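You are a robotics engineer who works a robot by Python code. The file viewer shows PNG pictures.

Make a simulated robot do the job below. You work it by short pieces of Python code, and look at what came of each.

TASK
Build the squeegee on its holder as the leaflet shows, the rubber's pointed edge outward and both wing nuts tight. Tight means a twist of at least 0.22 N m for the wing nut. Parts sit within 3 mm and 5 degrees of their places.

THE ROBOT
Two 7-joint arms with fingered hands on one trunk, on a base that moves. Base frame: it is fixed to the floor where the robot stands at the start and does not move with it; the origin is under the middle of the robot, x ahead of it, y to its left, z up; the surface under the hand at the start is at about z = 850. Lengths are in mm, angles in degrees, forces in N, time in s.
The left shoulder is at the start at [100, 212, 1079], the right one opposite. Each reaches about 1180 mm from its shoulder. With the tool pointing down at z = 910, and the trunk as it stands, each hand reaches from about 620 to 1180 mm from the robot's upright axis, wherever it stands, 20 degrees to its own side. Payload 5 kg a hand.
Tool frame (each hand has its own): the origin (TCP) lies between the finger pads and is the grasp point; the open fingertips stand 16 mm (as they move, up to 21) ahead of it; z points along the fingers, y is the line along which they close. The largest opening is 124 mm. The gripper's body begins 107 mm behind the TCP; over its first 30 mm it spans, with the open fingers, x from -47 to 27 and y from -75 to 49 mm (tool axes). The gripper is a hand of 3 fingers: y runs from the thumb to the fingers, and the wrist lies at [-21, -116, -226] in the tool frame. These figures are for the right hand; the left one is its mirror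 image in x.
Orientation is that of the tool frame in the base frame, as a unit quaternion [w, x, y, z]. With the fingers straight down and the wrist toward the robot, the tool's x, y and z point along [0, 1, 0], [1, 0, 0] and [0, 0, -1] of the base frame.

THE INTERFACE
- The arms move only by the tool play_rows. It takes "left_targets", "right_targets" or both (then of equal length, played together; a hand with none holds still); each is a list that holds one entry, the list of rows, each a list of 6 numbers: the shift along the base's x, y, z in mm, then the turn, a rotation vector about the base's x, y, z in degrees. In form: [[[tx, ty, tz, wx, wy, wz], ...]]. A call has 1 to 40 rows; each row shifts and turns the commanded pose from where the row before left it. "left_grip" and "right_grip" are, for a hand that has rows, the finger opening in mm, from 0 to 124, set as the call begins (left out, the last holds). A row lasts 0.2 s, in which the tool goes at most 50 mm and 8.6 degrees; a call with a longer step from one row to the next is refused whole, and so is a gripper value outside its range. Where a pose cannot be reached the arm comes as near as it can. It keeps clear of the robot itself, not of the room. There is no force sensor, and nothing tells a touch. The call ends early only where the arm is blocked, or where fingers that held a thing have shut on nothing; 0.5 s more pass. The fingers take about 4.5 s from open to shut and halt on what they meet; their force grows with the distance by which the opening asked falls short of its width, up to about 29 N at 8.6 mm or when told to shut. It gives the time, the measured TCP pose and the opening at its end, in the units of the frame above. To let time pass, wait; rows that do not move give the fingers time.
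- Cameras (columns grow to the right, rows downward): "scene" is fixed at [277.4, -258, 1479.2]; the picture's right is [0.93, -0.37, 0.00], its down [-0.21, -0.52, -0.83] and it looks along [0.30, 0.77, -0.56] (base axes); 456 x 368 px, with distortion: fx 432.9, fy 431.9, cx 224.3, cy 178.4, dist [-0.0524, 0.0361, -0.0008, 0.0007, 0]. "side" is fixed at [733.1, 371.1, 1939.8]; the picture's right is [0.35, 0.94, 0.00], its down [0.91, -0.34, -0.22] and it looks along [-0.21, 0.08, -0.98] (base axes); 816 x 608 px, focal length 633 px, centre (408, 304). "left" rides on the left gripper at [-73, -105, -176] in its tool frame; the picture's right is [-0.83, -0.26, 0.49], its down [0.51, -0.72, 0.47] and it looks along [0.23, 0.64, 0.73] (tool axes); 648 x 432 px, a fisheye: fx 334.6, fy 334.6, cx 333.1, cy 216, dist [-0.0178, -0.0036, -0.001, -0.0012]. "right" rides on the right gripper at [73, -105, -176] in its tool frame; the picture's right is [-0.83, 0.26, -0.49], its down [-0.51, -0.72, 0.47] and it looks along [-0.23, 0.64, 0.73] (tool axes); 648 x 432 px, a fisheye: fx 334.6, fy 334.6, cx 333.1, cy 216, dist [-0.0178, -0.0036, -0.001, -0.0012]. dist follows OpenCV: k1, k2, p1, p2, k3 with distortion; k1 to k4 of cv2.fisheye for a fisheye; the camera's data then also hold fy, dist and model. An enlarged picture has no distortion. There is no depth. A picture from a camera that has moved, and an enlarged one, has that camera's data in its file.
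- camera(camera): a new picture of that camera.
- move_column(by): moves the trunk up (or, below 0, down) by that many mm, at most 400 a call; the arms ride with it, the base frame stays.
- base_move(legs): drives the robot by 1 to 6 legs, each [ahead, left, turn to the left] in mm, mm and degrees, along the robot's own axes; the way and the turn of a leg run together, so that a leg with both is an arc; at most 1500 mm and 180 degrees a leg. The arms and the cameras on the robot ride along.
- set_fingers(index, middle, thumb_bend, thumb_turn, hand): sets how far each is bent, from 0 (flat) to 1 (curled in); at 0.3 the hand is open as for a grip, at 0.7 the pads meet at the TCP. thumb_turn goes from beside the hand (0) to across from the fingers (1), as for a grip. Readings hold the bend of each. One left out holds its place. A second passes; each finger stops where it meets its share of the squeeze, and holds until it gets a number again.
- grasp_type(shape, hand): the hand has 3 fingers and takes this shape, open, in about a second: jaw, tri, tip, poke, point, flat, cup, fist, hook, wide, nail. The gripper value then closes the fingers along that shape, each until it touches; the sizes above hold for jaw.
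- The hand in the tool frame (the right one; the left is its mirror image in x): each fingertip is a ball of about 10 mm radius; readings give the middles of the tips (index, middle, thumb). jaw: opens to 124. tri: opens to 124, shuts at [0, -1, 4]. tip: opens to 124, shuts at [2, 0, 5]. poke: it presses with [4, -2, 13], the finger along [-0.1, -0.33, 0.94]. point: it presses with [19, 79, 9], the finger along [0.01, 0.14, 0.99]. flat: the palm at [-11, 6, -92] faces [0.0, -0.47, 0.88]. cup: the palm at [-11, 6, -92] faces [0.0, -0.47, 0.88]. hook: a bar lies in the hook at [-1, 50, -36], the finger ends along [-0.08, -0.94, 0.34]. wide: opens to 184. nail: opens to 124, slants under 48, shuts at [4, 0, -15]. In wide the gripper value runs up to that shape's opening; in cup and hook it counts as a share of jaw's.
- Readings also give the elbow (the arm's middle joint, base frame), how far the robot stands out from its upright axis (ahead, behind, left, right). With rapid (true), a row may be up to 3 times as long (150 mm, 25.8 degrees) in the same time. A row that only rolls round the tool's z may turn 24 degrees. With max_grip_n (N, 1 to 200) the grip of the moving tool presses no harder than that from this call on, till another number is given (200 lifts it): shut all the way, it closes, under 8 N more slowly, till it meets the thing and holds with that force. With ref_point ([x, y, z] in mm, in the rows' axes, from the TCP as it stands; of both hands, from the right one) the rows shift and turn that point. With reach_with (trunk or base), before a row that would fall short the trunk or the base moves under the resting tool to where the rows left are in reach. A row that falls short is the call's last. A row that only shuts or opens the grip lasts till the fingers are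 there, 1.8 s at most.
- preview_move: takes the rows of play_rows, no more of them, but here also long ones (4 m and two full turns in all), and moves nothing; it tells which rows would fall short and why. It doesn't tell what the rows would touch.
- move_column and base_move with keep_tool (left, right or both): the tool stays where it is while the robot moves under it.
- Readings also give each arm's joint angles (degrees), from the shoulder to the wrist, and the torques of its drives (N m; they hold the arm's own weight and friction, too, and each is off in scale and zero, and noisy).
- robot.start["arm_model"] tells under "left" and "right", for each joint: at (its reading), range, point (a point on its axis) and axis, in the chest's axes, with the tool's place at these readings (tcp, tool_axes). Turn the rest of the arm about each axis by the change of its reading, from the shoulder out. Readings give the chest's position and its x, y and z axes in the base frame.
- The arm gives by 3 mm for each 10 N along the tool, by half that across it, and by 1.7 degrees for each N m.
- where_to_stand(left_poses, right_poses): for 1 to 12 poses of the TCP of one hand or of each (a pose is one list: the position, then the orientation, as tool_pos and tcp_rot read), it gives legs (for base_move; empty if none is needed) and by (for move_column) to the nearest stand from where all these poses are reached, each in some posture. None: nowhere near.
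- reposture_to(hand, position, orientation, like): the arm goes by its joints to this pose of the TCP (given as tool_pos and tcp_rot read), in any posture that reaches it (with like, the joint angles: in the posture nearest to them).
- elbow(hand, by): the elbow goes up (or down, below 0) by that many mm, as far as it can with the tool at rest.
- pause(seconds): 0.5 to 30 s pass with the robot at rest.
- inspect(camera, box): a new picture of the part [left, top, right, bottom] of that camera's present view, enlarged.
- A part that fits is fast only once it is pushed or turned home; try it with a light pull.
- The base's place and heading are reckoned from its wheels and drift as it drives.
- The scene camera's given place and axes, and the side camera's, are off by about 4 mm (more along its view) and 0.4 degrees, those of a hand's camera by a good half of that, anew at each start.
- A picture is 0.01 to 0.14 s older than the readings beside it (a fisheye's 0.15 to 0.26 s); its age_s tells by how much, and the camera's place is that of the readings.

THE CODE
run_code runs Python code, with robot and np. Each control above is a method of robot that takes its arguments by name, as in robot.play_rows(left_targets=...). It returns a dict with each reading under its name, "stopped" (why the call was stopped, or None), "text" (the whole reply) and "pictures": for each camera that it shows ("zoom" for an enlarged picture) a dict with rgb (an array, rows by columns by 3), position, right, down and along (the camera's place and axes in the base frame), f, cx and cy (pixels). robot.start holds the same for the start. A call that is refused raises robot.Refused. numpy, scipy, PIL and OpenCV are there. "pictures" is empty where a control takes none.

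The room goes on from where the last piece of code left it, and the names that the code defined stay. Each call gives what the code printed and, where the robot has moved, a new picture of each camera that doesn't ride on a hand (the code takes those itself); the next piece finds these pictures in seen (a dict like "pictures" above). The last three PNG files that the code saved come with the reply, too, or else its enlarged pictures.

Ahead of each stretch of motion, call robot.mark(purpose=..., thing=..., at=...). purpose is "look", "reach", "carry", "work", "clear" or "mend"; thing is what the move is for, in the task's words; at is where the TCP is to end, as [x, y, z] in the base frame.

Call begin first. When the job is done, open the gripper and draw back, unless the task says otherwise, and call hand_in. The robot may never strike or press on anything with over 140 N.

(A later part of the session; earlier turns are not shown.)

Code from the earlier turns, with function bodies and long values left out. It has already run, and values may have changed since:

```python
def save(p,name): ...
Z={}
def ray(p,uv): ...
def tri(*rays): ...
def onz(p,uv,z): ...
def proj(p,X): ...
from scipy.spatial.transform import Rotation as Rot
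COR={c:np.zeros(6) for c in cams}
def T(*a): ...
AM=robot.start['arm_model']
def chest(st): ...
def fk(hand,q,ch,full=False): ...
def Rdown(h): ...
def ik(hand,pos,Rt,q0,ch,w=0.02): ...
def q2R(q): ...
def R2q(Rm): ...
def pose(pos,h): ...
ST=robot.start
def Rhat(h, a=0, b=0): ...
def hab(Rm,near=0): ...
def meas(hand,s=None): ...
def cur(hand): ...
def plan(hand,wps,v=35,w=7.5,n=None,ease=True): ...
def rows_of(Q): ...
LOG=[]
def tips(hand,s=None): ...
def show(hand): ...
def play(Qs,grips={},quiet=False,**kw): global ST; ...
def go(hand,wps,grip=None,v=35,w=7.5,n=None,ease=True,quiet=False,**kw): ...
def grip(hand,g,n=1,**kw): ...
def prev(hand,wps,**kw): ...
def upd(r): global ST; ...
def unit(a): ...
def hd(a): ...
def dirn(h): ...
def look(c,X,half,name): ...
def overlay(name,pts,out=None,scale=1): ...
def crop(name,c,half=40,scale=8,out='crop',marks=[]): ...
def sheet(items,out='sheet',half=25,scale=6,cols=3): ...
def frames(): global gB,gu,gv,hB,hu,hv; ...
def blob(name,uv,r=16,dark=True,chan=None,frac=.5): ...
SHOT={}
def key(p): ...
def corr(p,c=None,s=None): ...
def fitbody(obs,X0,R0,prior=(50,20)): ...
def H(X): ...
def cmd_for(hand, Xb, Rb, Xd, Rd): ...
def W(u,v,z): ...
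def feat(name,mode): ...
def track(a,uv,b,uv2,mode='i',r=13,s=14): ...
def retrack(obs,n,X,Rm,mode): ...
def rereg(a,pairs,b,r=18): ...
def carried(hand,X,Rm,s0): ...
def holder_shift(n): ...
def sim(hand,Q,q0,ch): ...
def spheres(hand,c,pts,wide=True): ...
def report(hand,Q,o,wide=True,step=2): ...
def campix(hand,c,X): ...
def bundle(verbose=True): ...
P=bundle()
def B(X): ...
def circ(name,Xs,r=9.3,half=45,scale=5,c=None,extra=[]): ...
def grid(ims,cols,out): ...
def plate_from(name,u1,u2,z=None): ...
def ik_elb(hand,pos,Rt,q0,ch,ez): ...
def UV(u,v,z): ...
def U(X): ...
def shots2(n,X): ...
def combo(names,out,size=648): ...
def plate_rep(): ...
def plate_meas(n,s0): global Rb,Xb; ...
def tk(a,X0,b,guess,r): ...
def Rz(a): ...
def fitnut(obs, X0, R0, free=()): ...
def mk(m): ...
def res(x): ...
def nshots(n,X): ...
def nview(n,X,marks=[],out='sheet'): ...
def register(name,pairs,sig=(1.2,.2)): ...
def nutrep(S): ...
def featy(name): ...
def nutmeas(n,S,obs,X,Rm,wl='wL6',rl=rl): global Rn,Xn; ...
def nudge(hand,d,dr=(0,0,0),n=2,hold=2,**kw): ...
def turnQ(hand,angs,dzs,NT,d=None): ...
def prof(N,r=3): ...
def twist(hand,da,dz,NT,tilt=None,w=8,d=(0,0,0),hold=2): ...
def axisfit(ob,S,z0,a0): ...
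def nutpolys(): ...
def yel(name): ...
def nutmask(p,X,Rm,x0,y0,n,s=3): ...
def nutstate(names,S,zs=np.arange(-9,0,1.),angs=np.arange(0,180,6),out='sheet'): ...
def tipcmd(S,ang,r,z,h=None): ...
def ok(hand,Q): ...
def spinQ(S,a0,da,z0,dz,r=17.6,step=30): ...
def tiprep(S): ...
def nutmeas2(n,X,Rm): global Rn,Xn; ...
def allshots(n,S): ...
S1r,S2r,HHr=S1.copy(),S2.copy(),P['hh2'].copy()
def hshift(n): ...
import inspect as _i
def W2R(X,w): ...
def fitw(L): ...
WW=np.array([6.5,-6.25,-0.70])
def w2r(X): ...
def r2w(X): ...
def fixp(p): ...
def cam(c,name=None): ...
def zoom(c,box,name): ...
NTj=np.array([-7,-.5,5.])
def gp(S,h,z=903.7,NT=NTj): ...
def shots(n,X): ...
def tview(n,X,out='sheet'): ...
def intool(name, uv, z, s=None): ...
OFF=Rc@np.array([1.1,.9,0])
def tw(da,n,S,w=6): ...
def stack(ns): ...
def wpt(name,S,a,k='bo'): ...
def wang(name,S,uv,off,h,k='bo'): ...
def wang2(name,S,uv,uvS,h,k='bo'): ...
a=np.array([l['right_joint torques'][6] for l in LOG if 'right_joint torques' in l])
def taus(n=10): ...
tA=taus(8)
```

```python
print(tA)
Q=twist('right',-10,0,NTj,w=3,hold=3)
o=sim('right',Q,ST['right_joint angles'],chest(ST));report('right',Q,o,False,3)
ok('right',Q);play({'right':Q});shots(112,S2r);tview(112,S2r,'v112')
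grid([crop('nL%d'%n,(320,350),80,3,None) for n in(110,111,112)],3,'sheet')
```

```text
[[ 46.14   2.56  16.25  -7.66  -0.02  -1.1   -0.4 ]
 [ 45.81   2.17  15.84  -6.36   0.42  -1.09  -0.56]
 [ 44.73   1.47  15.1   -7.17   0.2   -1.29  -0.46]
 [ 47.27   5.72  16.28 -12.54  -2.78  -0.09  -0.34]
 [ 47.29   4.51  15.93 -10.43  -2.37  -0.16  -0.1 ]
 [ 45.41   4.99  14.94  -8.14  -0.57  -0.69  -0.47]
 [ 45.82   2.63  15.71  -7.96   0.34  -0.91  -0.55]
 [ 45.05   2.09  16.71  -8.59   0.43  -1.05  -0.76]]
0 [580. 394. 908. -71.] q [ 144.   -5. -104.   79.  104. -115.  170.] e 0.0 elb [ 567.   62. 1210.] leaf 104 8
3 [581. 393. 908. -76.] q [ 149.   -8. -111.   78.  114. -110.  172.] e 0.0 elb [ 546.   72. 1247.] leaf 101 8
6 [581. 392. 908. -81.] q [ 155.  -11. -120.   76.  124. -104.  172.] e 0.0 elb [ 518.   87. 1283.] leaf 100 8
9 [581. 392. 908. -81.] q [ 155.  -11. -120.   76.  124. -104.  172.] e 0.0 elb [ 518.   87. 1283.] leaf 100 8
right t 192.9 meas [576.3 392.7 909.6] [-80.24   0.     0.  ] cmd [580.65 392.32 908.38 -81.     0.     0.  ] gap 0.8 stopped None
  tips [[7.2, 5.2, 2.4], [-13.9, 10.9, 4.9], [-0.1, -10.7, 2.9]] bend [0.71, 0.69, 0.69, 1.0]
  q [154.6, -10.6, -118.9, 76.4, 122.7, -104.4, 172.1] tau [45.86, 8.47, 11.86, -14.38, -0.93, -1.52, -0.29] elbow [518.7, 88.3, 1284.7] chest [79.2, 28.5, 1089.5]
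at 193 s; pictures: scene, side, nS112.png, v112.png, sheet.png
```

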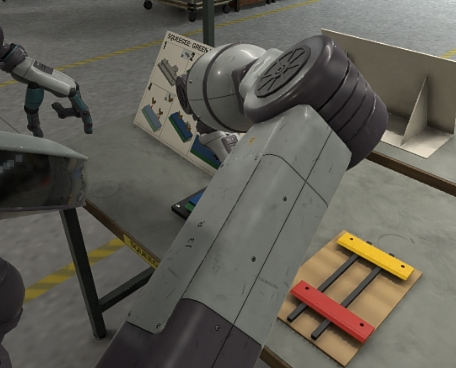

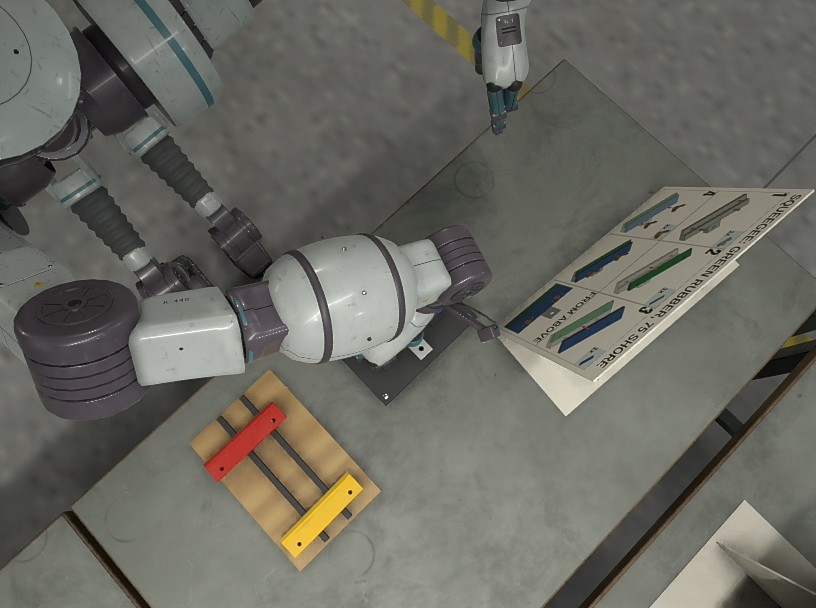

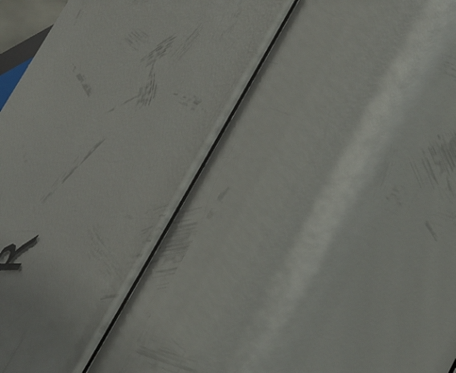

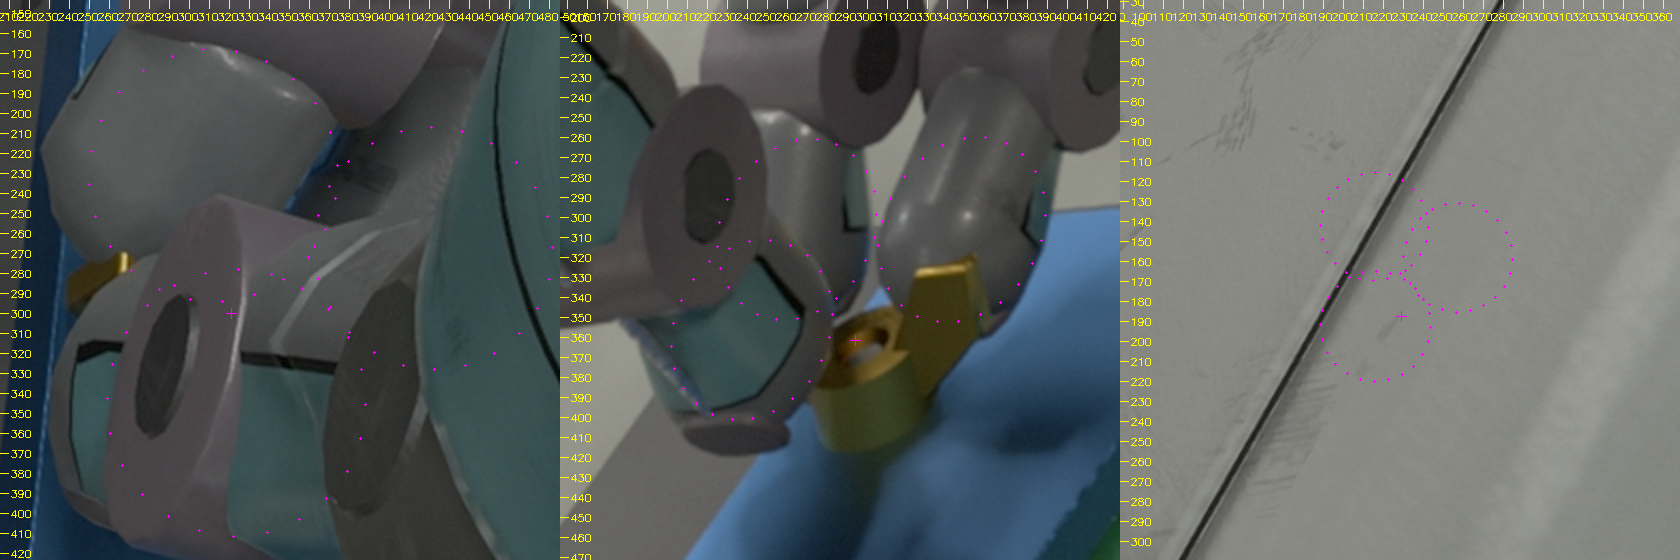

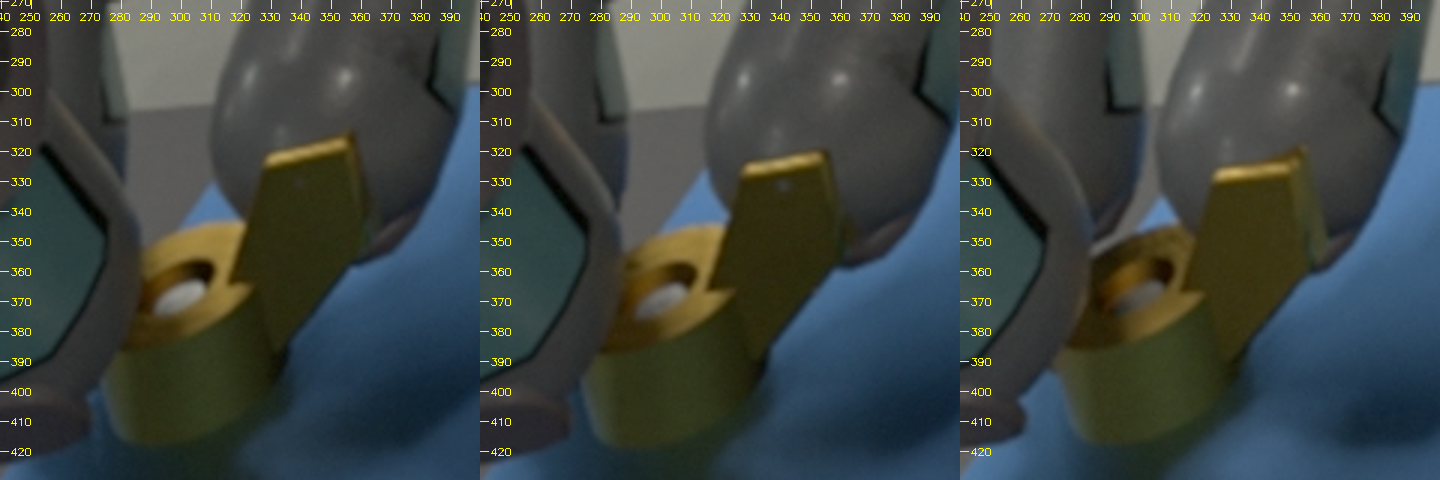

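```python
wang2('nL111',S2r,(354.5,320),(300,369),-71);wang2('nL112',S2r,(351.5,321.5),(299,368),-81)
def gpo(S,h,z=903.7):
    g=gp(S,h,z);g[:3]+=OFF;return g
g=gpo(S2r,113)
robot.mark(purpose='reach',thing='right-hand wing nut',at=[float(x) for x in g[:3]])
Q=plan('right',[gpo(S2r,-76,920),gpo(S2r,-40,927),gpo(S2r,20,927),gpo(S2r,80,927),gpo(S2r,113,923)],v=8,w=8.2);print(len(Q));ok('right',Q)
o=sim('right',Q,ST['right_joint angles'],chest(ST));report('right',Q,o,False,4)
grip('right',20,n=1)
tB=[ST['right_joint torques']]
play({'right':np.vstack([Q,Q[-1:],Q[-1:]])})
shots(113,S2r);tview(113,S2r,'v113')
```

```text
nL111 wing 28.5 err 1.3 lead 8.8
nL112 wing 25.25 err 1.0 lead 15.55
29
0 [581. 392. 908. -81.] q [ 155.  -11. -120.   76.  124. -104.  172.] e 0.0 elb [ 518.   87. 1283.] leaf 100 8
4 [580. 394. 928. -69.] q [ 157.  -10. -118.   80.  118. -103.  163.] e 0.0 elb [ 513.   77. 1302.] leaf 114 8
8 [578. 397. 932. -38.] q [ 160.   -6. -116.   92.  103.  -93.  143.] e 0.0 elb [ 517.   44. 1328.] leaf 164 8
12 [575. 398. 932.  -6.] q [ 162.    1. -115.  103.   88.  -80.  123.] e 0.0 elb [ 535.   -8. 1340.] leaf 177 0
16 [571. 398. 932.  26.] q [ 160.    9. -114.  110.   77.  -65.   99.] e 0.0 elb [ 561.  -70. 1331.] leaf 153 0
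20 [568. 396. 932.  58.] q [ 157.   17. -113.  111.   78.  -47.   65.] e 0.0 elb [ 588. -127. 1302.] leaf 138 0
24 [567. 392. 932.  89.] q [ 147.   22. -105.  105.   99.  -43.   14.] e 0.0 elb [ 620. -159. 1232.] leaf 138 0
28 [567. 389. 928. 113.] q [138.  22. -95.  98. 114. -53. -22.] e 0.0 elb [ 637. -152. 1165.] leaf 147 0
right t 194.4 meas [578.1 393.2 910.3] [-80.94  -0.01   0.11] cmd [580.65 392.32 908.38 -81.     0.     0.  ] gap 19.5 stopped None
  tips [[7.3, 19.0, 5.2], [-14.9, 20.1, 3.9], [-0.4, -21.6, 3.6]] bend [0.64, 0.64, 0.64, 1.0]
  q [154.5, -10.5, -118.9, 76.2, 122.9, -104.5, 172.5] tau [46.01, 7.19, 12.68, -11.57, -0.14, -1.08, -0.78] elbow [518.7, 88.3, 1284.7] chest [79.3, 28.2, 1089.5]
right t 200.9 meas [566.4 389.8 927.9] [113.2   -0.18  -0.27] cmd [567.02 389.45 928.   113.     0.     0.  ] gap 19.3 stopped None
  tips [[7.3, 19.0, 5.2], [-14.9, 20.1, 3.9], [0.1, -21.1, 4.2]] bend [0.64, 0.64, 0.64, 1.0]
  q [131.4, 22.0, -86.9, 98.4, 106.8, -58.6, -19.8] tau [46.4, -1.56, 19.43, -4.66, 0.41, 1.45, -0.82] elbow [642.4, -149.4, 1119.8] chest [79.4, 28.2, 1089.0]
at 201 s; pictures: scene, side, nR113.png, nS113.png, v113.png
```

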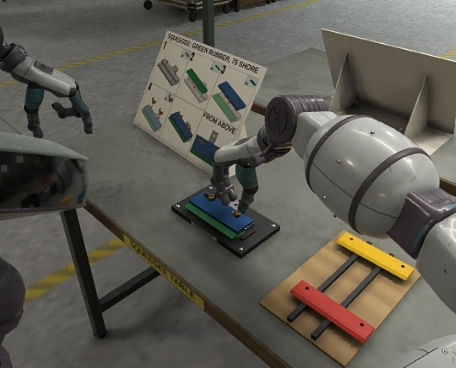

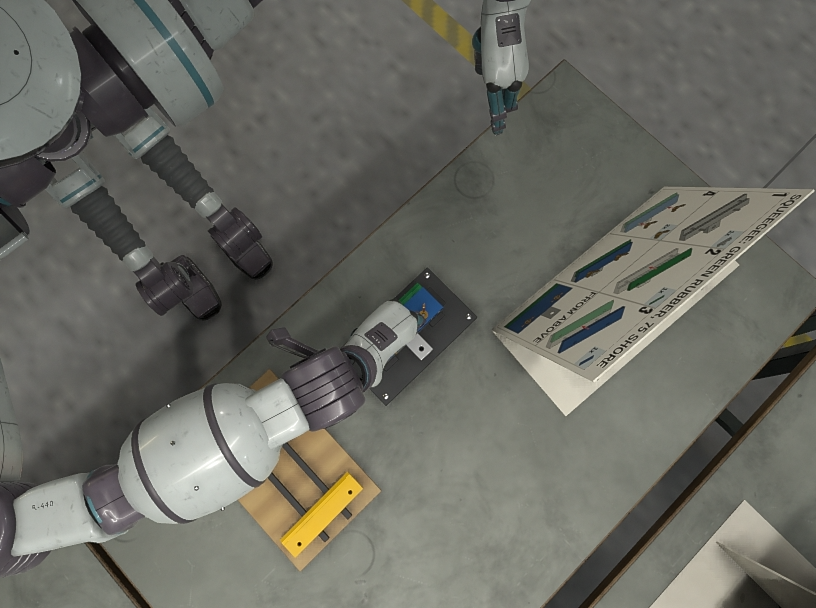

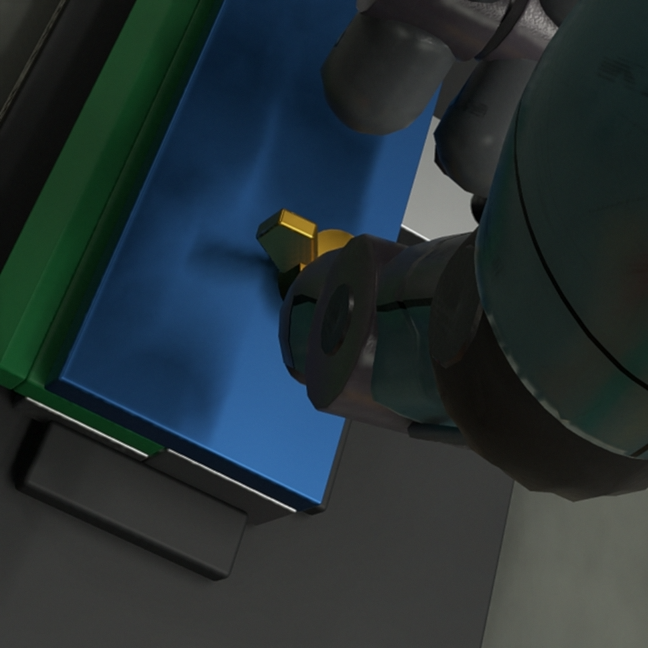

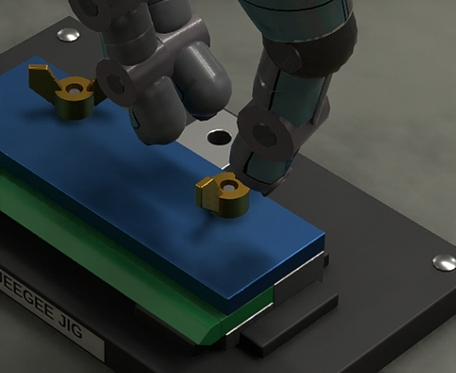

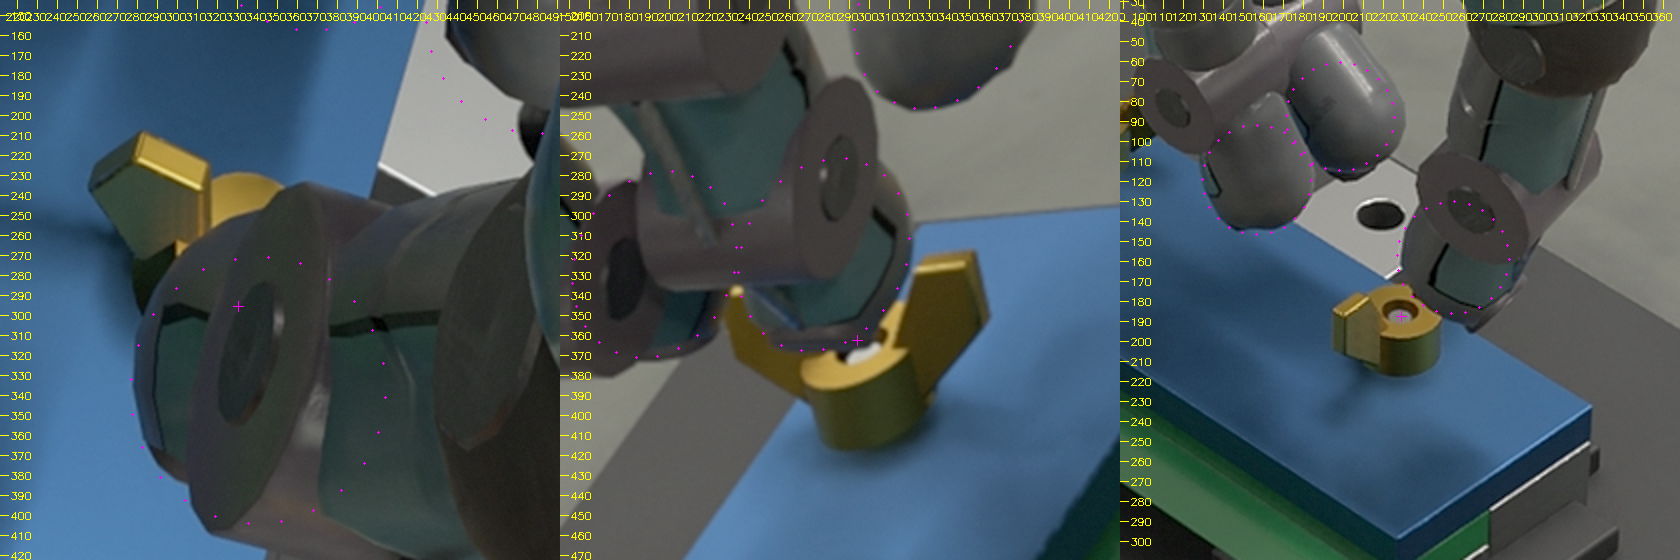

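```python
c=cur('right');Rc=Rhat(*c[3:]);e=[]
for n,u in(('pFR',(59,379)),('pBR',(322,503))):
    e.append(intool('nR113',u,P[n][2])-(w2r(P[n])+OFF-c[:3])@Rc);print(n,e[-1])
print(nutstate(['nS113','nL113','nR113'],S2r,zs=[-8,-7.5],out='s2'))
```

```text
pFR [-0.31  2.65  0.  ]
pBR [-0.42  2.95 -0.  ]
nut bottom rel stud top -9.20, wing 28.5, cost 0.154
(-9.200000000000001, np.float64(28.5))
at 201 s; pictures: s2.png
```

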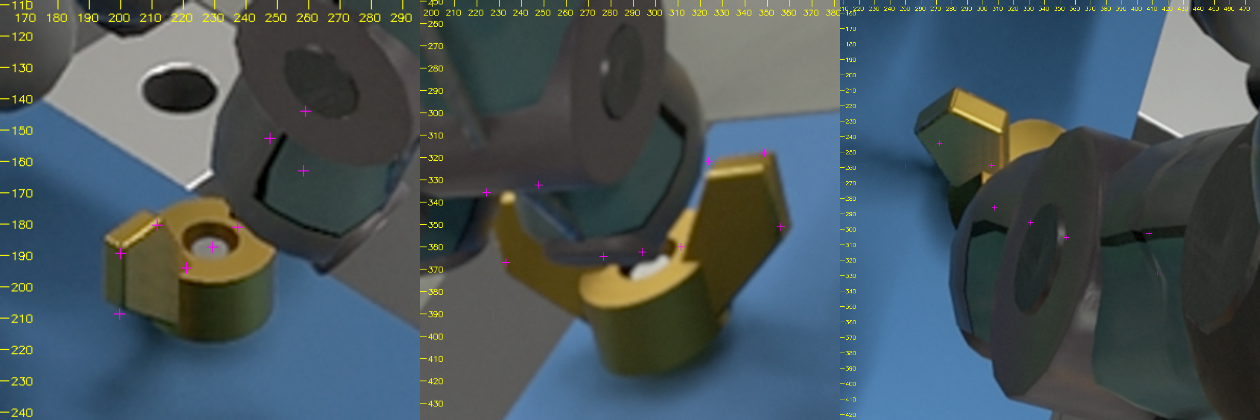

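```python
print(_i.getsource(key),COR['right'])
p,Rm=meas('right')
cam('right','RB')
for k in('nR113','RB'):
    q=Z[k];print(k,(w2r(q['position'])-p)@Rm,[np.round((Rz(WW[2])@q[a])@Rm,3) for a in('right','down','along')],q['f'],q['cx'],q['cy'],q.get('age_s'),key(q) in SHOT)
tp=np.array([r2w(t) for t in tips('right')])
grid([circ('RB',tp,9.6,70,5,None,[S2r,P['pFR'],P['pBR']])],1,'sheet')
```

```text
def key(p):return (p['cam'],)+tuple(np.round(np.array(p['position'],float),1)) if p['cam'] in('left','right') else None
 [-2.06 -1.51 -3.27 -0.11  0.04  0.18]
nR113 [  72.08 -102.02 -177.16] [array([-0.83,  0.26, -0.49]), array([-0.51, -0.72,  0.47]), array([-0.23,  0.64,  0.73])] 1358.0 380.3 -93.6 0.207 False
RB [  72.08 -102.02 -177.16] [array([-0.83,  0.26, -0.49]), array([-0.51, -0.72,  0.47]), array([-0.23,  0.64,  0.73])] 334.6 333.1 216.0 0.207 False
at 201 s; pictures: RB.png, sheet.png
```

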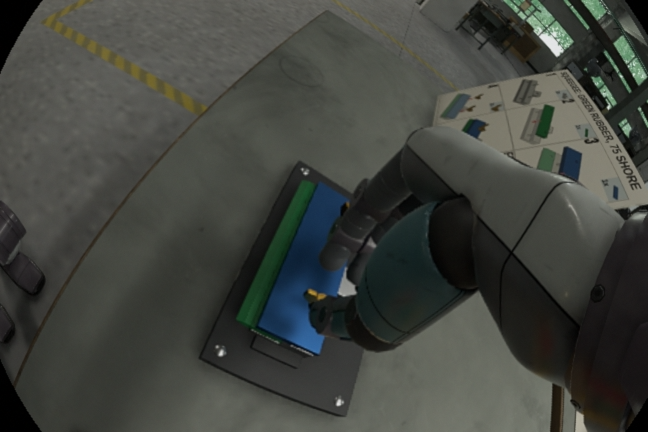

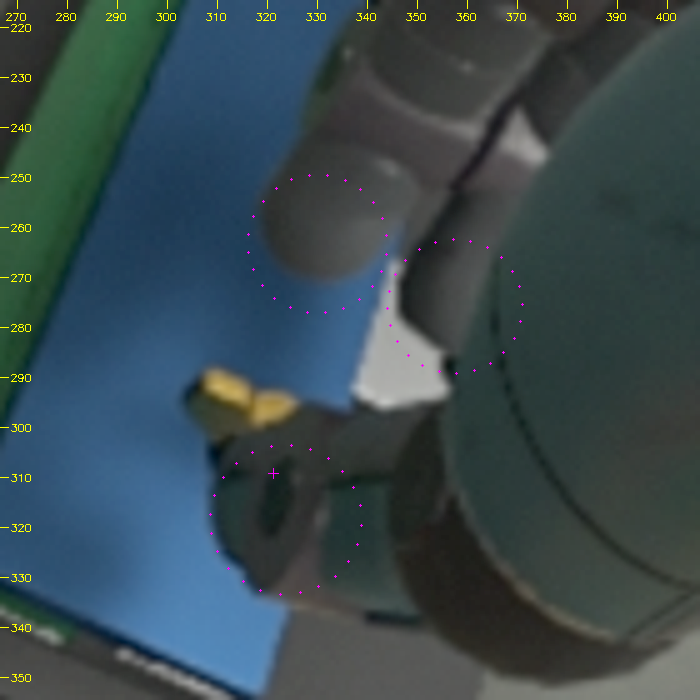

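```python
def intool(name,uv,z):
    q=dict(Z[name]);q['position']=np.array([73,-105,-176.]);q['right'],q['down'],q['along']=np.array([[-.83,.26,-.49],[-.51,-.72,.47],[-.23,.64,.73]])
    p,Rm=meas('right')
    for a in('right','down','along'):q[a]=(Rz(WW[2])@Z[name][a])@Rm
    o,d=ray(corr(q,None,np.zeros(6)),uv);zt=cur('right')[2]-z;return o+d*(zt-o[2])/d[2]
for n,u in(('pFR',(59,379)),('pBR',(322,503))):print(intool('nR113',u,P[n][2])-(w2r(P[n])+OFF-c[:3])@Rc)
g=gpo(S2r,113,903.4);g[:3]+=Rc@[.3,-.9,0]
Q=plan('right',[g],n=6);ok('right',Q);play({'right':Q},{'right':16})
t0=taus(3);cam('right','R0')
robot.mark(purpose='work',thing='right-hand wing nut',at=[float(x) for x in g[:3]])
grip('right',0,n=1)
tw(-14,114,S2r,w=4)
t1=taus(4);cam('right','R1');shots(115,S2r);tview(115,S2r,'v115')
grid([crop('nS%d'%n,(230,190),50,4,None) for n in(113,114,115)],3,'sheet')
```

```text
[ 0.85 -0.71  0.  ]
[ 1.01 -0.41  0.  ]
right t 202.4 meas [565.  389.5 908.9] [113.2   -0.18  -0.27] cmd [567.09 388.5  908.4  113.     0.     0.  ] gap 16.0 stopped None
  tips [[7.8, 17.2, 4.9], [-15.3, 17.7, 5.3], [-0.3, -18.3, 3.9]] bend [0.65, 0.65, 0.65, 1.0]
  q [130.7, 22.3, -88.3, 99.0, 106.0, -57.1, -20.0] tau [47.07, -2.68, 19.55, -5.06, 0.6, 1.54, -0.88] elbow [644.0, -154.1, 1111.6] chest [80.8, 28.3, 1089.1]
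mean [46.08 -2.62 20.31 -4.83  0.51  1.47 -0.8 ] sd [0.48 0.46 0.13 0.66 0.08 0.05 0.08]
right t 205.4 meas [565.1 391.1 908.7] [113.32  -0.49  -0.45] cmd [567.09 388.5  908.4  113.     0.     0.  ] gap 0.0 stopped None
  tips [[5.9, 5.4, 5.0], [-16.4, 8.0, 5.2], [-1.3, -9.3, 3.1]] bend [0.71, 0.7, 0.7, 1.0]
  q [130.6, 22.3, -88.3, 99.0, 105.9, -56.9, -20.2] tau [46.18, 0.36, 18.59, -6.3, 0.36, 0.43, -0.99] elbow [644.0, -154.1, 1111.6] chest [80.4, 28.4, 1089.2]
right t 207.4 meas [564.  389.6 908.6] [99.76 -0.1  -0.12] cmd [566.74 390.18 908.36  99.     0.     0.  ] gap 0.0 stopped None
  tips [[4.0, 4.2, 4.2], [-18.0, 10.5, 6.0], [-2.6, -12.3, 2.8]] bend [0.71, 0.69, 0.69, 1.0]
  q [134.1, 23.3, -92.2, 103.6, 96.8, -51.9, -0.1] tau [46.88, 0.35, 19.75, -7.78, -0.6, 0.76, -0.58] elbow [640.6, -162.8, 1137.3] chest [78.7, 28.4, 1089.5]
mean [46.52  1.68 20.07 -8.45 -0.75  0.81 -0.79] sd [0.29 0.46 0.58 0.33 0.09 0.11 0.07]
at 209 s; pictures: scene, side, nS115.png, v115.png, sheet.png
```

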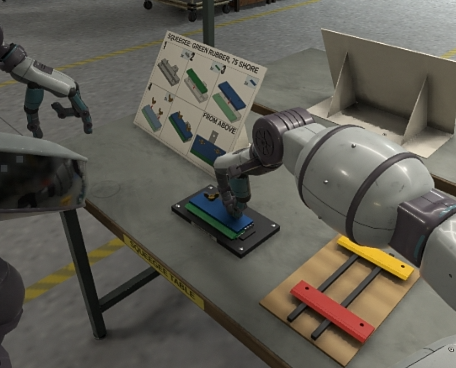

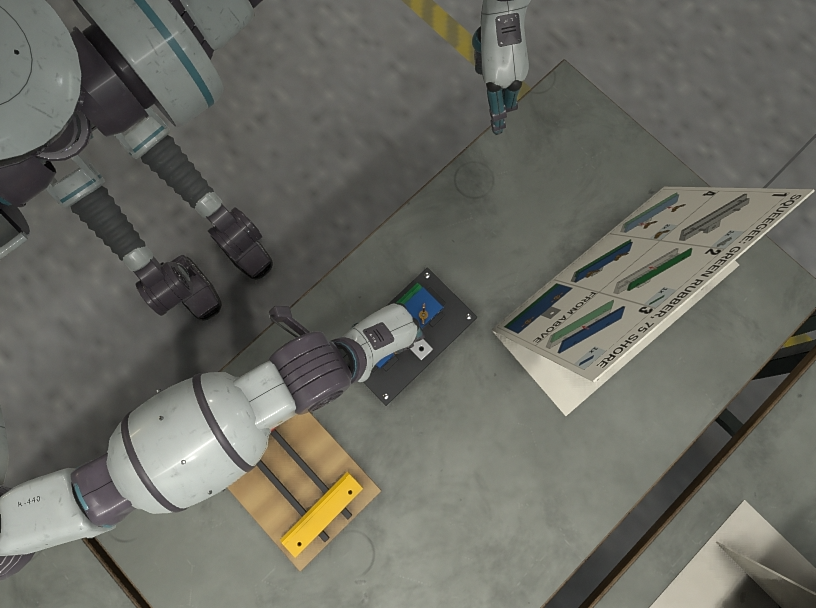

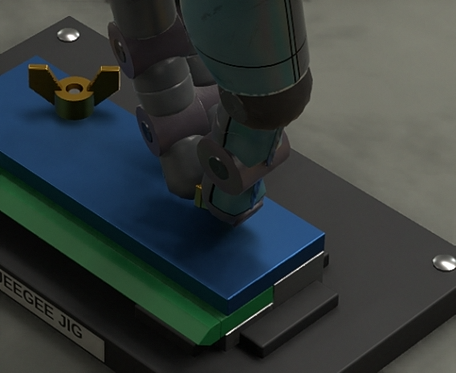

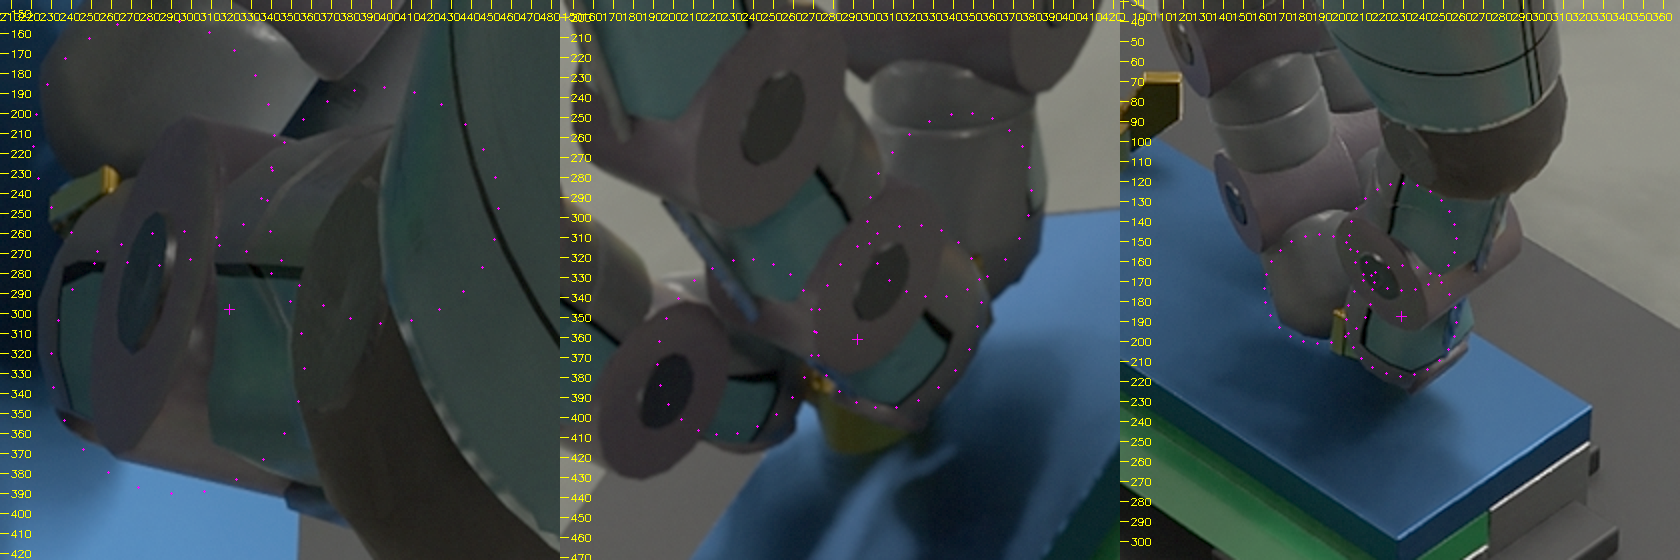

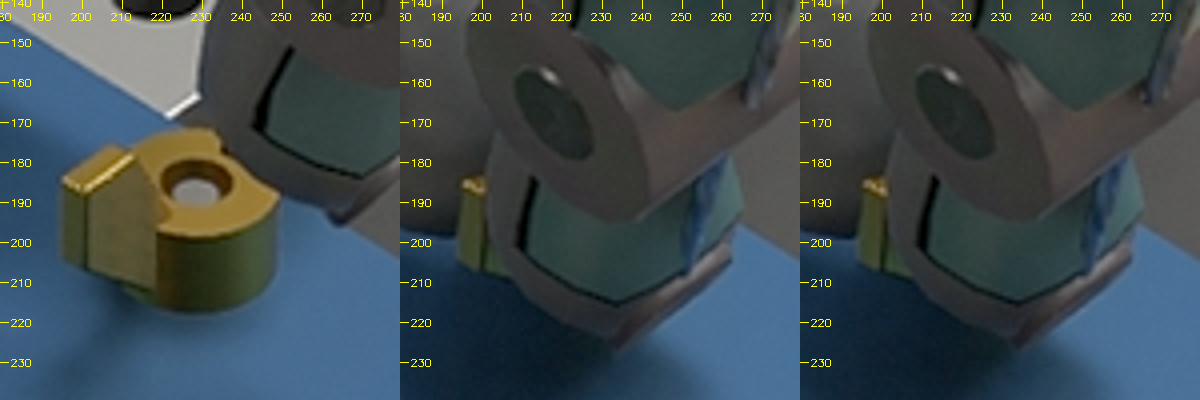

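```python
def JT(l):
    pos,Rt,pts,ax=fk('right',l['right_joint angles'],chest(l),True);X=pos+Rt@NTj
    return np.array([np.r_[np.cross(a,(X-p)/1000)@Rt,a@Rt] for p,a in zip(pts,ax)])
def links(l):
    m=AM['right'];q=l['right_joint angles'];Rm=np.eye(3);Rs=[];C=chest(l)[1]
    for i in range(7):
        a=unit(np.array(m['axis'][i],float));Rm=Rm@Rot.from_rotvec(a*np.radians(q[i]-m['at'][i])).as_matrix();Rs.append(C@Rm)
    return Rs,fk('right',q,chest(l),True)[3]
def gfeat(l,j):
    Rs,ax=links(l);return np.r_[np.concatenate([[ax[j]@np.cross(Rs[k][:,i],[0,0,1.]) for i in range(3)] for k in range(j,7)]),1]
FREE=[l for l in LOG if 'right_joint torques' in l and l['right_finger_gap']>15 and not(35<l['right_finger_gap']<40)]
print(len(FREE));GM=[];SG=[]
for j in range(7):
    A=np.array([gfeat(l,j) for l in FREE]);b=np.array([l['right_joint torques'][j] for l in FREE])
    x=np.linalg.solve(A.T@A+1e-3*np.eye(A.shape[1]),A.T@b);GM.append(x);SG.append(np.std(A@x-b))
SG=np.array(SG);print('res',SG)
def wrench(l,tau=None,base=None):
    d=(np.array(l['right_joint torques']) if tau is None else tau)-(np.array([gfeat(l,j)@GM[j] for j in range(7)]) if base is None else base)
    A=JT(l)/SG[:,None];Pr=np.diag(1/np.array([20,20,20,.1,.1,2.])**2);C=np.linalg.inv(A.T@A+Pr);w=C@A.T@(d/SG)
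    print(l['time'],'F',np.round(w[:3],1),'Tz %.2f +-%.2f'%(w[5],C[5,5]**.5),'dtau',np.round(d,2),'tipsx',[t[0] for t in l['right_fingertips']]);return w
for l in LOG:
    if l['time']>169:wrench(l)
```

```text
74
res [0.75 0.8  0.65 0.69 0.12 0.11 0.09]
169.6 F [-0.5 -0.3 -0.5] Tz -0.21 +-0.11 dtau [ 0.26  0.29  0.16 -0.51 -0.03  0.02 -0.18] tipsx [7.5, -15.8, -0.8]
170.1 F [-0.2  0.1 -0. ] Tz 0.09 +-0.11 dtau [ 0.28  0.24 -0.24 -0.04 -0.05 -0.05  0.07] tipsx [7.5, -15.8, -0.8]
171.8 F [-0.5 -1.   0.3] Tz -0.04 +-0.11 dtau [-0.5  -0.48  0.06  0.68 -0.03 -0.33 -0.09] tipsx [8.2, -16.1, -0.1]
173.6 F [ 0.3 -1.5 -0.1] Tz -0.01 +-0.11 dtau [-0.63 -0.37  0.36  1.04  0.18 -0.18 -0.03] tipsx [7.8, -15.3, -0.3]
175.8 F [-1.  -1.1  0.1] Tz -0.05 +-0.11 dtau [ 0.27  0.09 -0.84  1.05  0.06 -0.29 -0.1 ] tipsx [7.8, -15.3, -0.3]
177.7 F [ 0.3 -0.7 -1. ] Tz 0.06 +-0.11 dtau [ 2.39 -0.81 -0.66 -1.11  0.19  0.13  0.04] tipsx [7.8, -15.3, 0.8]
179.6 F [ 0.3 -0.8 -2.7] Tz 0.16 +-0.11 dtau [ 1.84 -1.54  0.89 -0.85 -0.13 -0.12  0.12] tipsx [7.8, -15.3, 0.2]
181.6 F [ 3.3  0.6 -4.3] Tz -0.01 +-0.11 dtau [ 3.34  0.13  1.66 -1.89 -1.09  0.16  0.18] tipsx [7.9, -13.9, 0.2]
183.3 F [-1.2  0.4 -2.9] Tz 0.28 +-0.11 dtau [ 0.84 -0.33  0.91 -0.89  0.02 -0.69  0.19] tipsx [8.8, -16.6, 0.2]
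185.3 F [ 1.5  1.6 -1. ] Tz 0.33 +-0.12 dtau [ 0.33  1.94  0.15 -0.94 -0.46 -0.41  0.36] tipsx [8.5, -17.8, -0.2]
186.9 F [-1.4  0.8  0.9] Tz 0.34 +-0.12 dtau [-0.67 -0.35 -0.67  0.13  0.4  -0.19  0.21] tipsx [8.5, -18.9, -1.5]
187.4 F [-1.1 -0.5  0.1] Tz 0.52 +-0.12 dtau [-0.55 -1.23  0.32  0.64  0.24 -0.06  0.44] tipsx [8.5, -19.0, -1.5]
187.9 F [-2.8 -0.3  1. ] Tz 0.42 +-0.12 dtau [-0.89 -1.62 -0.02  1.95  0.68 -0.04  0.28] tipsx [8.5, -19.0, -1.5]
188.4 F [-2.2  0.8  2.1] Tz 0.48 +-0.12 dtau [-1.95 -2.32 -0.83  1.13  0.46 -0.25  0.38] tipsx [8.5, -19.0, -1.5]
188.9 F [10.4 -2.7 -0.3] Tz 0.03 +-0.12 dtau [ 0.86  1.87  0.28 -4.24 -2.53  0.94  0.49] tipsx [8.7, -8.9, 3.2]
189.5 F [ 8.4 -2.7  0.1] Tz 0.33 +-0.12 dtau [ 1.01  0.72 -0.14 -2.14 -2.12  0.86  0.73] tipsx [8.7, -8.9, 3.2]
190.0 F [1.8 0.1 2.6] Tz 0.35 +-0.12 dtau [-0.98  1.2  -1.09  0.15 -0.32  0.34  0.36] tipsx [8.2, -14.1, 2.0]
190.6 F [-1.9 -0.7  1.2] Tz 0.48 +-0.12 dtau [-1.01 -1.15 -0.17  0.35  0.59  0.14  0.29] tipsx [8.2, -20.0, -0.8]
191.1 F [-2.5 -0.7  0.5] Tz 0.27 +-0.12 dtau [-1.74 -1.7   0.84 -0.28  0.68  0.    0.08] tipsx [8.2, -18.6, -0.8]
192.9 F [ 3.1  1.2 -1.1] Tz 0.46 +-0.11 dtau [-0.03  1.2  -0.85 -2.79 -0.73 -0.45  0.55] tipsx [7.2, -13.9, -0.1]
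194.4 F [-0.1 -0.   0. ] Tz 0.07 +-0.11 dtau [-0.02 -0.   -0.01  0.02  0.05 -0.01  0.06] tipsx [7.3, -14.9, -0.4]
200.9 F [-0.5  0.1  0.6] Tz 0.06 +-0.12 dtau [-0.09  0.74 -0.55  0.26 -0.15  0.07  0.01] tipsx [7.3, -14.9, 0.1]
202.4 F [-0.2  0.5 -0.2] Tz -0.05 +-0.12 dtau [ 0.82 -0.25 -0.44 -0.2   0.05  0.15 -0.05] tipsx [7.8, -15.3, -0.3]
202.9 F [ 0.2  0.1 -0.6] Tz 0.15 +-0.12 dtau [ 0.51 -0.83  0.46 -0.29  0.01  0.02  0.14] tipsx [7.8, -15.3, -0.3]
203.4 F [-0.3  0.7  0.5] Tz 0.03 +-0.12 dtau [-0.53  0.02  0.34  0.95 -0.16  0.15  0.  ] tipsx [7.8, -15.3, -0.3]
203.9 F [-0.3  0.2  0.1] Tz -0.03 +-0.12 dtau [-0.48  0.24  0.15 -0.58  0.02  0.08 -0.04] tipsx [7.8, -15.3, -0.3]
205.4 F [-0.2 -4.3  0.2] Tz -0.12 +-0.12 dtau [-0.21  2.79 -1.22 -1.45 -0.19 -0.93 -0.16] tipsx [5.9, -16.4, -1.3]
207.4 F [-3.1 -3.5 -1.4] Tz 0.54 +-0.12 dtau [ 1.68  2.42  0.09 -1.96 -0.82 -0.75  0.25] tipsx [4.0, -18.0, -2.6]
207.9 F [-3.8 -3.6 -2.5] Tz 0.15 +-0.12 dtau [ 1.51  3.15  1.18 -2.84 -0.85 -0.59 -0.07] tipsx [4.0, -18.0, -2.6]
208.4 F [-4.3 -3.2 -0.5] Tz 0.38 +-0.12 dtau [ 0.95  3.5  -0.24 -2.21 -1.09 -0.7   0.07] tipsx [4.0, -18.0, -2.6]
208.9 F [-4.  -4.8 -2.5] Tz 0.43 +-0.12 dtau [ 1.73  4.25  0.67 -2.47 -0.97 -0.87  0.13] tipsx [4.0, -18.0, -2.6]
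209.4 F [-4.6 -3.4 -1.3] Tz 0.37 +-0.12 dtau [ 1.33  4.18 -0.1  -3.07 -1.02 -0.62  0.06] tipsx [4.0, -18.0, -2.6]
at 209 s; pictures: none, as the robot has not moved
```

```python
n0=len(LOG)
tw(-6,116,S2r,w=3);taus(3)
w=[wrench(l) for l in LOG[n0:]];print(np.mean(w,0))
shots(117,S2r)
grid([crop('nS%d'%n,(230,190),50,4,None) for n in(113,115,117)]+[crop('nR%d'%n,(270,250),50,4,None) for n in(103,115,117)],3,'sheet')
```

```text
right t 211.1 meas [561.7 391.  908.5] [93.9  -0.    0.11] cmd [566.72 390.91 908.34  93.     0.     0.  ] gap 0.0 stopped None
  tips [[7.9, 2.2, 2.9], [-20.2, 12.1, 6.1], [-3.8, -12.0, 3.6]] bend [0.72, 0.67, 0.69, 1.0]
  q [135.3, 23.4, -93.4, 105.1, 92.6, -51.2, 8.8] tau [46.2, 2.42, 18.66, -8.73, -1.13, 0.26, -0.36] elbow [642.5, -161.5, 1144.5] chest [78.5, 28.5, 1089.5]
mean [45.11  0.1  19.57 -6.2  -0.28  0.72 -0.58] sd [0.1  0.73 0.25 0.72 0.33 0.19 0.07]
211.1 F [-5.2 -4.2 -0.5] Tz 0.97 +-0.12 dtau [ 1.56  4.38 -1.04 -2.64 -1.22 -1.28  0.48] tipsx [7.9, -20.2, -3.8]
211.6 F [-1.2 -2.1 -0.1] Tz 0.31 +-0.12 dtau [ 0.51  1.68 -0.52  0.87 -0.43 -0.57  0.16] tipsx [8.8, -14.6, -2.0]
212.1 F [-0.1 -3.8 -1.1] Tz 0.46 +-0.12 dtau [ 0.2   1.51  0.17 -0.37  0.06 -0.85  0.33] tipsx [8.8, -13.2, -0.8]
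212.7 F [-2.9 -3.8 -1. ] Tz 0.58 +-0.12 dtau [ 0.56  3.13  0.18 -0.84 -0.74 -1.    0.29] tipsx [7.7, -15.9, -2.3]
[-2.37 -3.5  -0.66  0.02 -0.06  0.58]
at 213 s; pictures: scene, side, nR117.png, nS117.png, sheet.png
```

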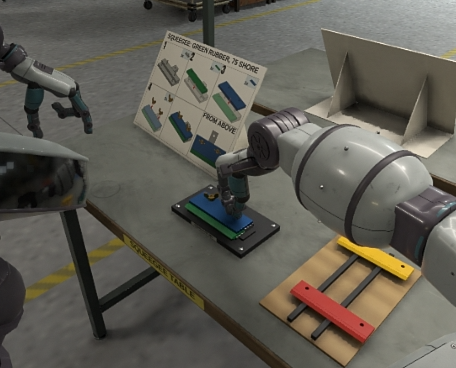

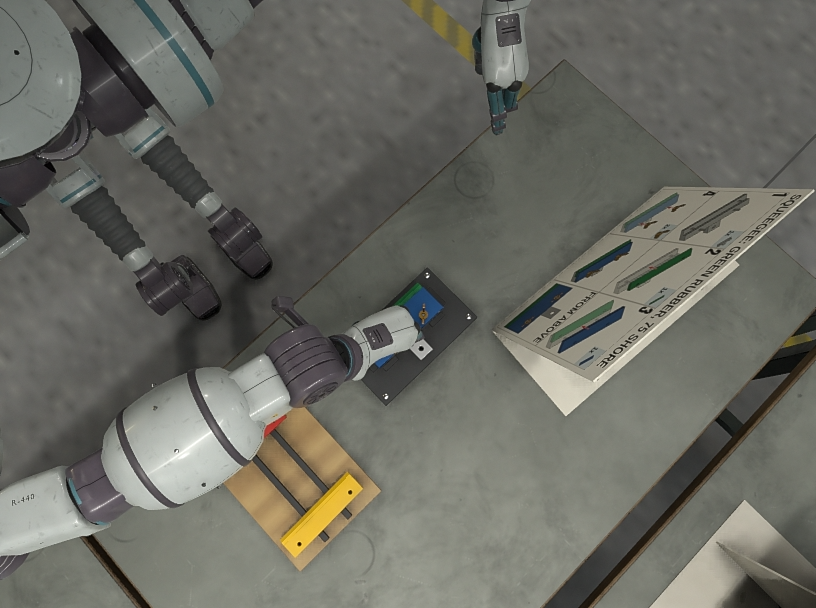

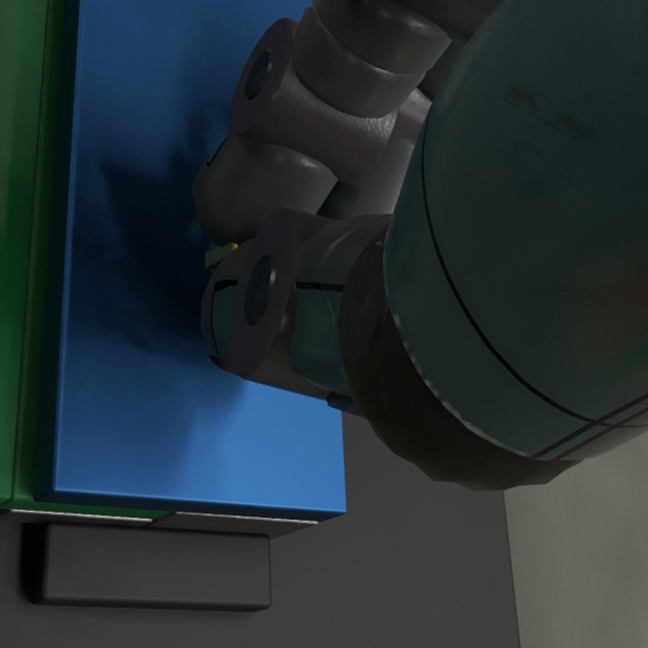

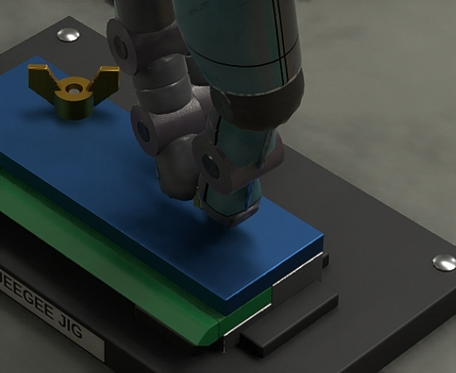

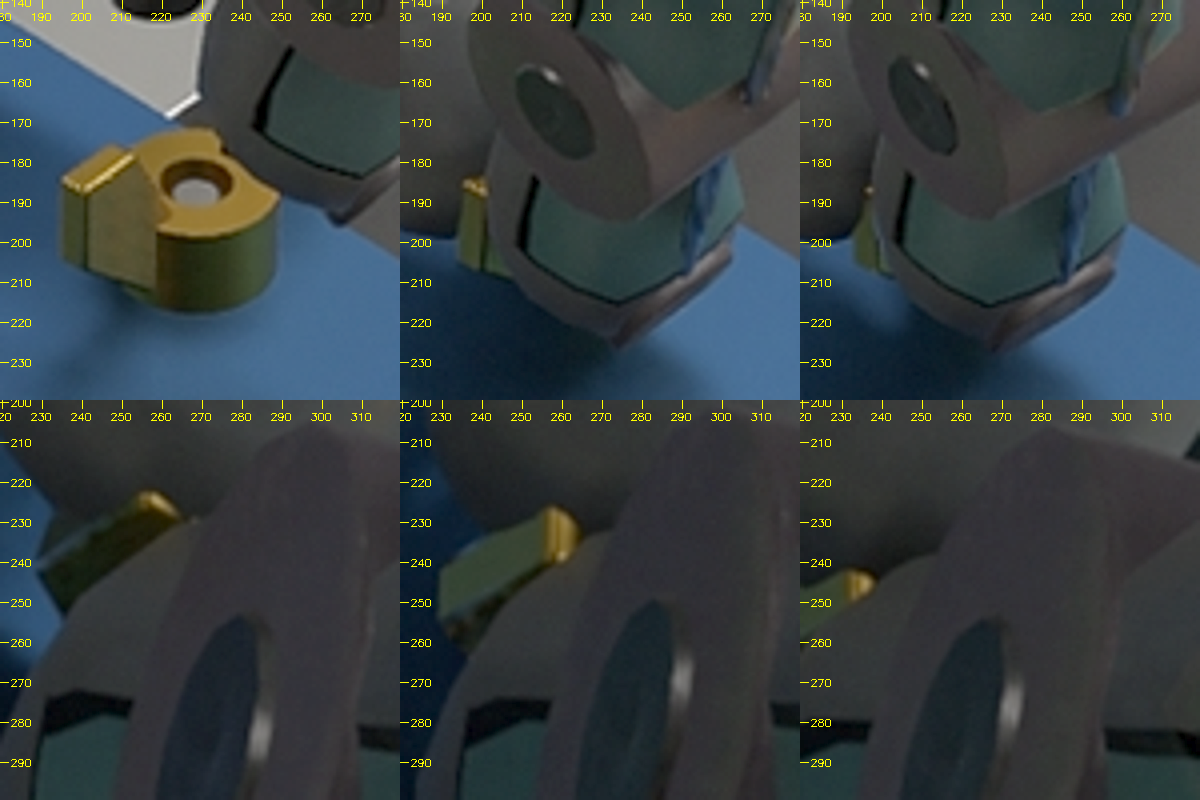

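```python
g=gpo(S1r,64,903.6)
Q=plan('right',[gpo(S2r*.95+S1r*.05,91,920),gpo(S2r*.5+S1r*.5,77,930),gpo(S2r*.03+S1r*.97,65,920),g],v=10,w=6);print(len(Q));ok('right',Q)
Qt=np.array([gpo(S1r,h,903.6) for h in np.arange(64,-82,-6)])
QQ=np.vstack([Q,Qt]);o=sim('right',QQ,ST['right_joint angles'],chest(ST));report('right',QQ,o,False,4)
robot.mark(purpose='clear',thing='right-hand wing nut',at=[float(x) for x in cur('right')[:3]])
grip('right',20,n=1)
robot.mark(purpose='reach',thing='left-hand wing nut',at=[float(x) for x in g[:3]])
play({'right':np.vstack([Q,Q[-1:],Q[-1:]])})
shots(118,S1r);tview(118,S1r,'v118')
```

```text
15
0 [567. 391. 908.  93.] q [135.  24. -94. 105.  92. -51.  10.] e 0.0 elb [ 640. -164. 1145.] leaf 133 0
4 [562. 405. 930.  87.] q [138.  22. -94. 105.  89. -52.  19.] e 0.0 elb [ 636. -151. 1167.] leaf 128 0
8 [548. 440. 934.  74.] q [141.  17. -96. 105.  80. -55.  41.] e 0.0 elb [ 628. -110. 1190.] leaf 103 0
12 [537. 468. 918.  64.] q [141.  12. -97. 104.  73. -58.  56.] e 0.0 elb [ 621.  -70. 1193.] leaf 78 0
16 [537. 470. 909.  58.] q [141.  11. -98. 104.  70. -61.  64.] e 0.0 elb [ 619.  -61. 1194.] leaf 73 0
20 [539. 472. 909.  34.] q [ 143.    6. -100.  103.   67.  -75.   89.] e 0.0 elb [ 603.  -21. 1211.] leaf 78 0
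24 [542. 472. 909.  10.] q [ 145.   -0. -100.   98.   71.  -89.  109.] e 0.0 elb [ 583.   24. 1219.] leaf 91 0
28 [545. 472. 909. -14.] q [ 144.   -6. -100.   91.   78. -101.  127.] e 0.0 elb [ 563.   65. 1214.] leaf 109 0
32 [547. 471. 909. -38.] q [ 143.  -10. -100.   81.   87. -111.  144.] e 0.0 elb [ 546.   99. 1199.] leaf 118 2
36 [549. 468. 909. -62.] q [ 143.  -14. -103.   71.  100. -115.  161.] e 0.0 elb [ 526.  125. 1201.] leaf 102 2
39 [550. 466. 909. -80.] q [ 149.  -18. -114.   64.  119. -111.  172.] e 0.0 elb [ 496.  145. 1234.] leaf 78 8
right t 214.2 meas [563.6 390.6 908.4] [93.09 -0.01  0.23] cmd [566.72 390.91 908.34  93.     0.     0.  ] gap 20.0 stopped None
  tips [[8.2, 20.1, 4.7], [-15.3, 19.9, 4.5], [0.5, -20.7, 4.8]] bend [0.64, 0.63, 0.64, 1.0]
  q [135.5, 23.5, -93.5, 105.0, 92.3, -51.4, 9.6] tau [45.59, -3.33, 20.48, -6.91, 0.11, 1.38, -0.82] elbow [640.0, -162.2, 1145.6] chest [79.6, 28.7, 1089.4]
right t 217.5 meas [534.4 468.6 909.6] [64.35 -0.19 -0.31] cmd [536.66 469.01 908.6   64.     0.     0.  ] gap 20.5 stopped None
  tips [[8.2, 20.1, 4.7], [-15.3, 19.9, 4.5], [0.5, -20.7, 4.8]] bend [0.64, 0.63, 0.64, 1.0]
  q [142.1, 11.4, -99.2, 104.1, 72.2, -57.0, 57.4] tau [44.72, 1.19, 20.13, -7.57, -0.49, 1.04, -0.88] elbow [621.3, -66.2, 1197.6] chest [79.7, 28.8, 1088.9]
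at 218 s; pictures: scene, side, nR118.png, nS118.png, v118.png
```

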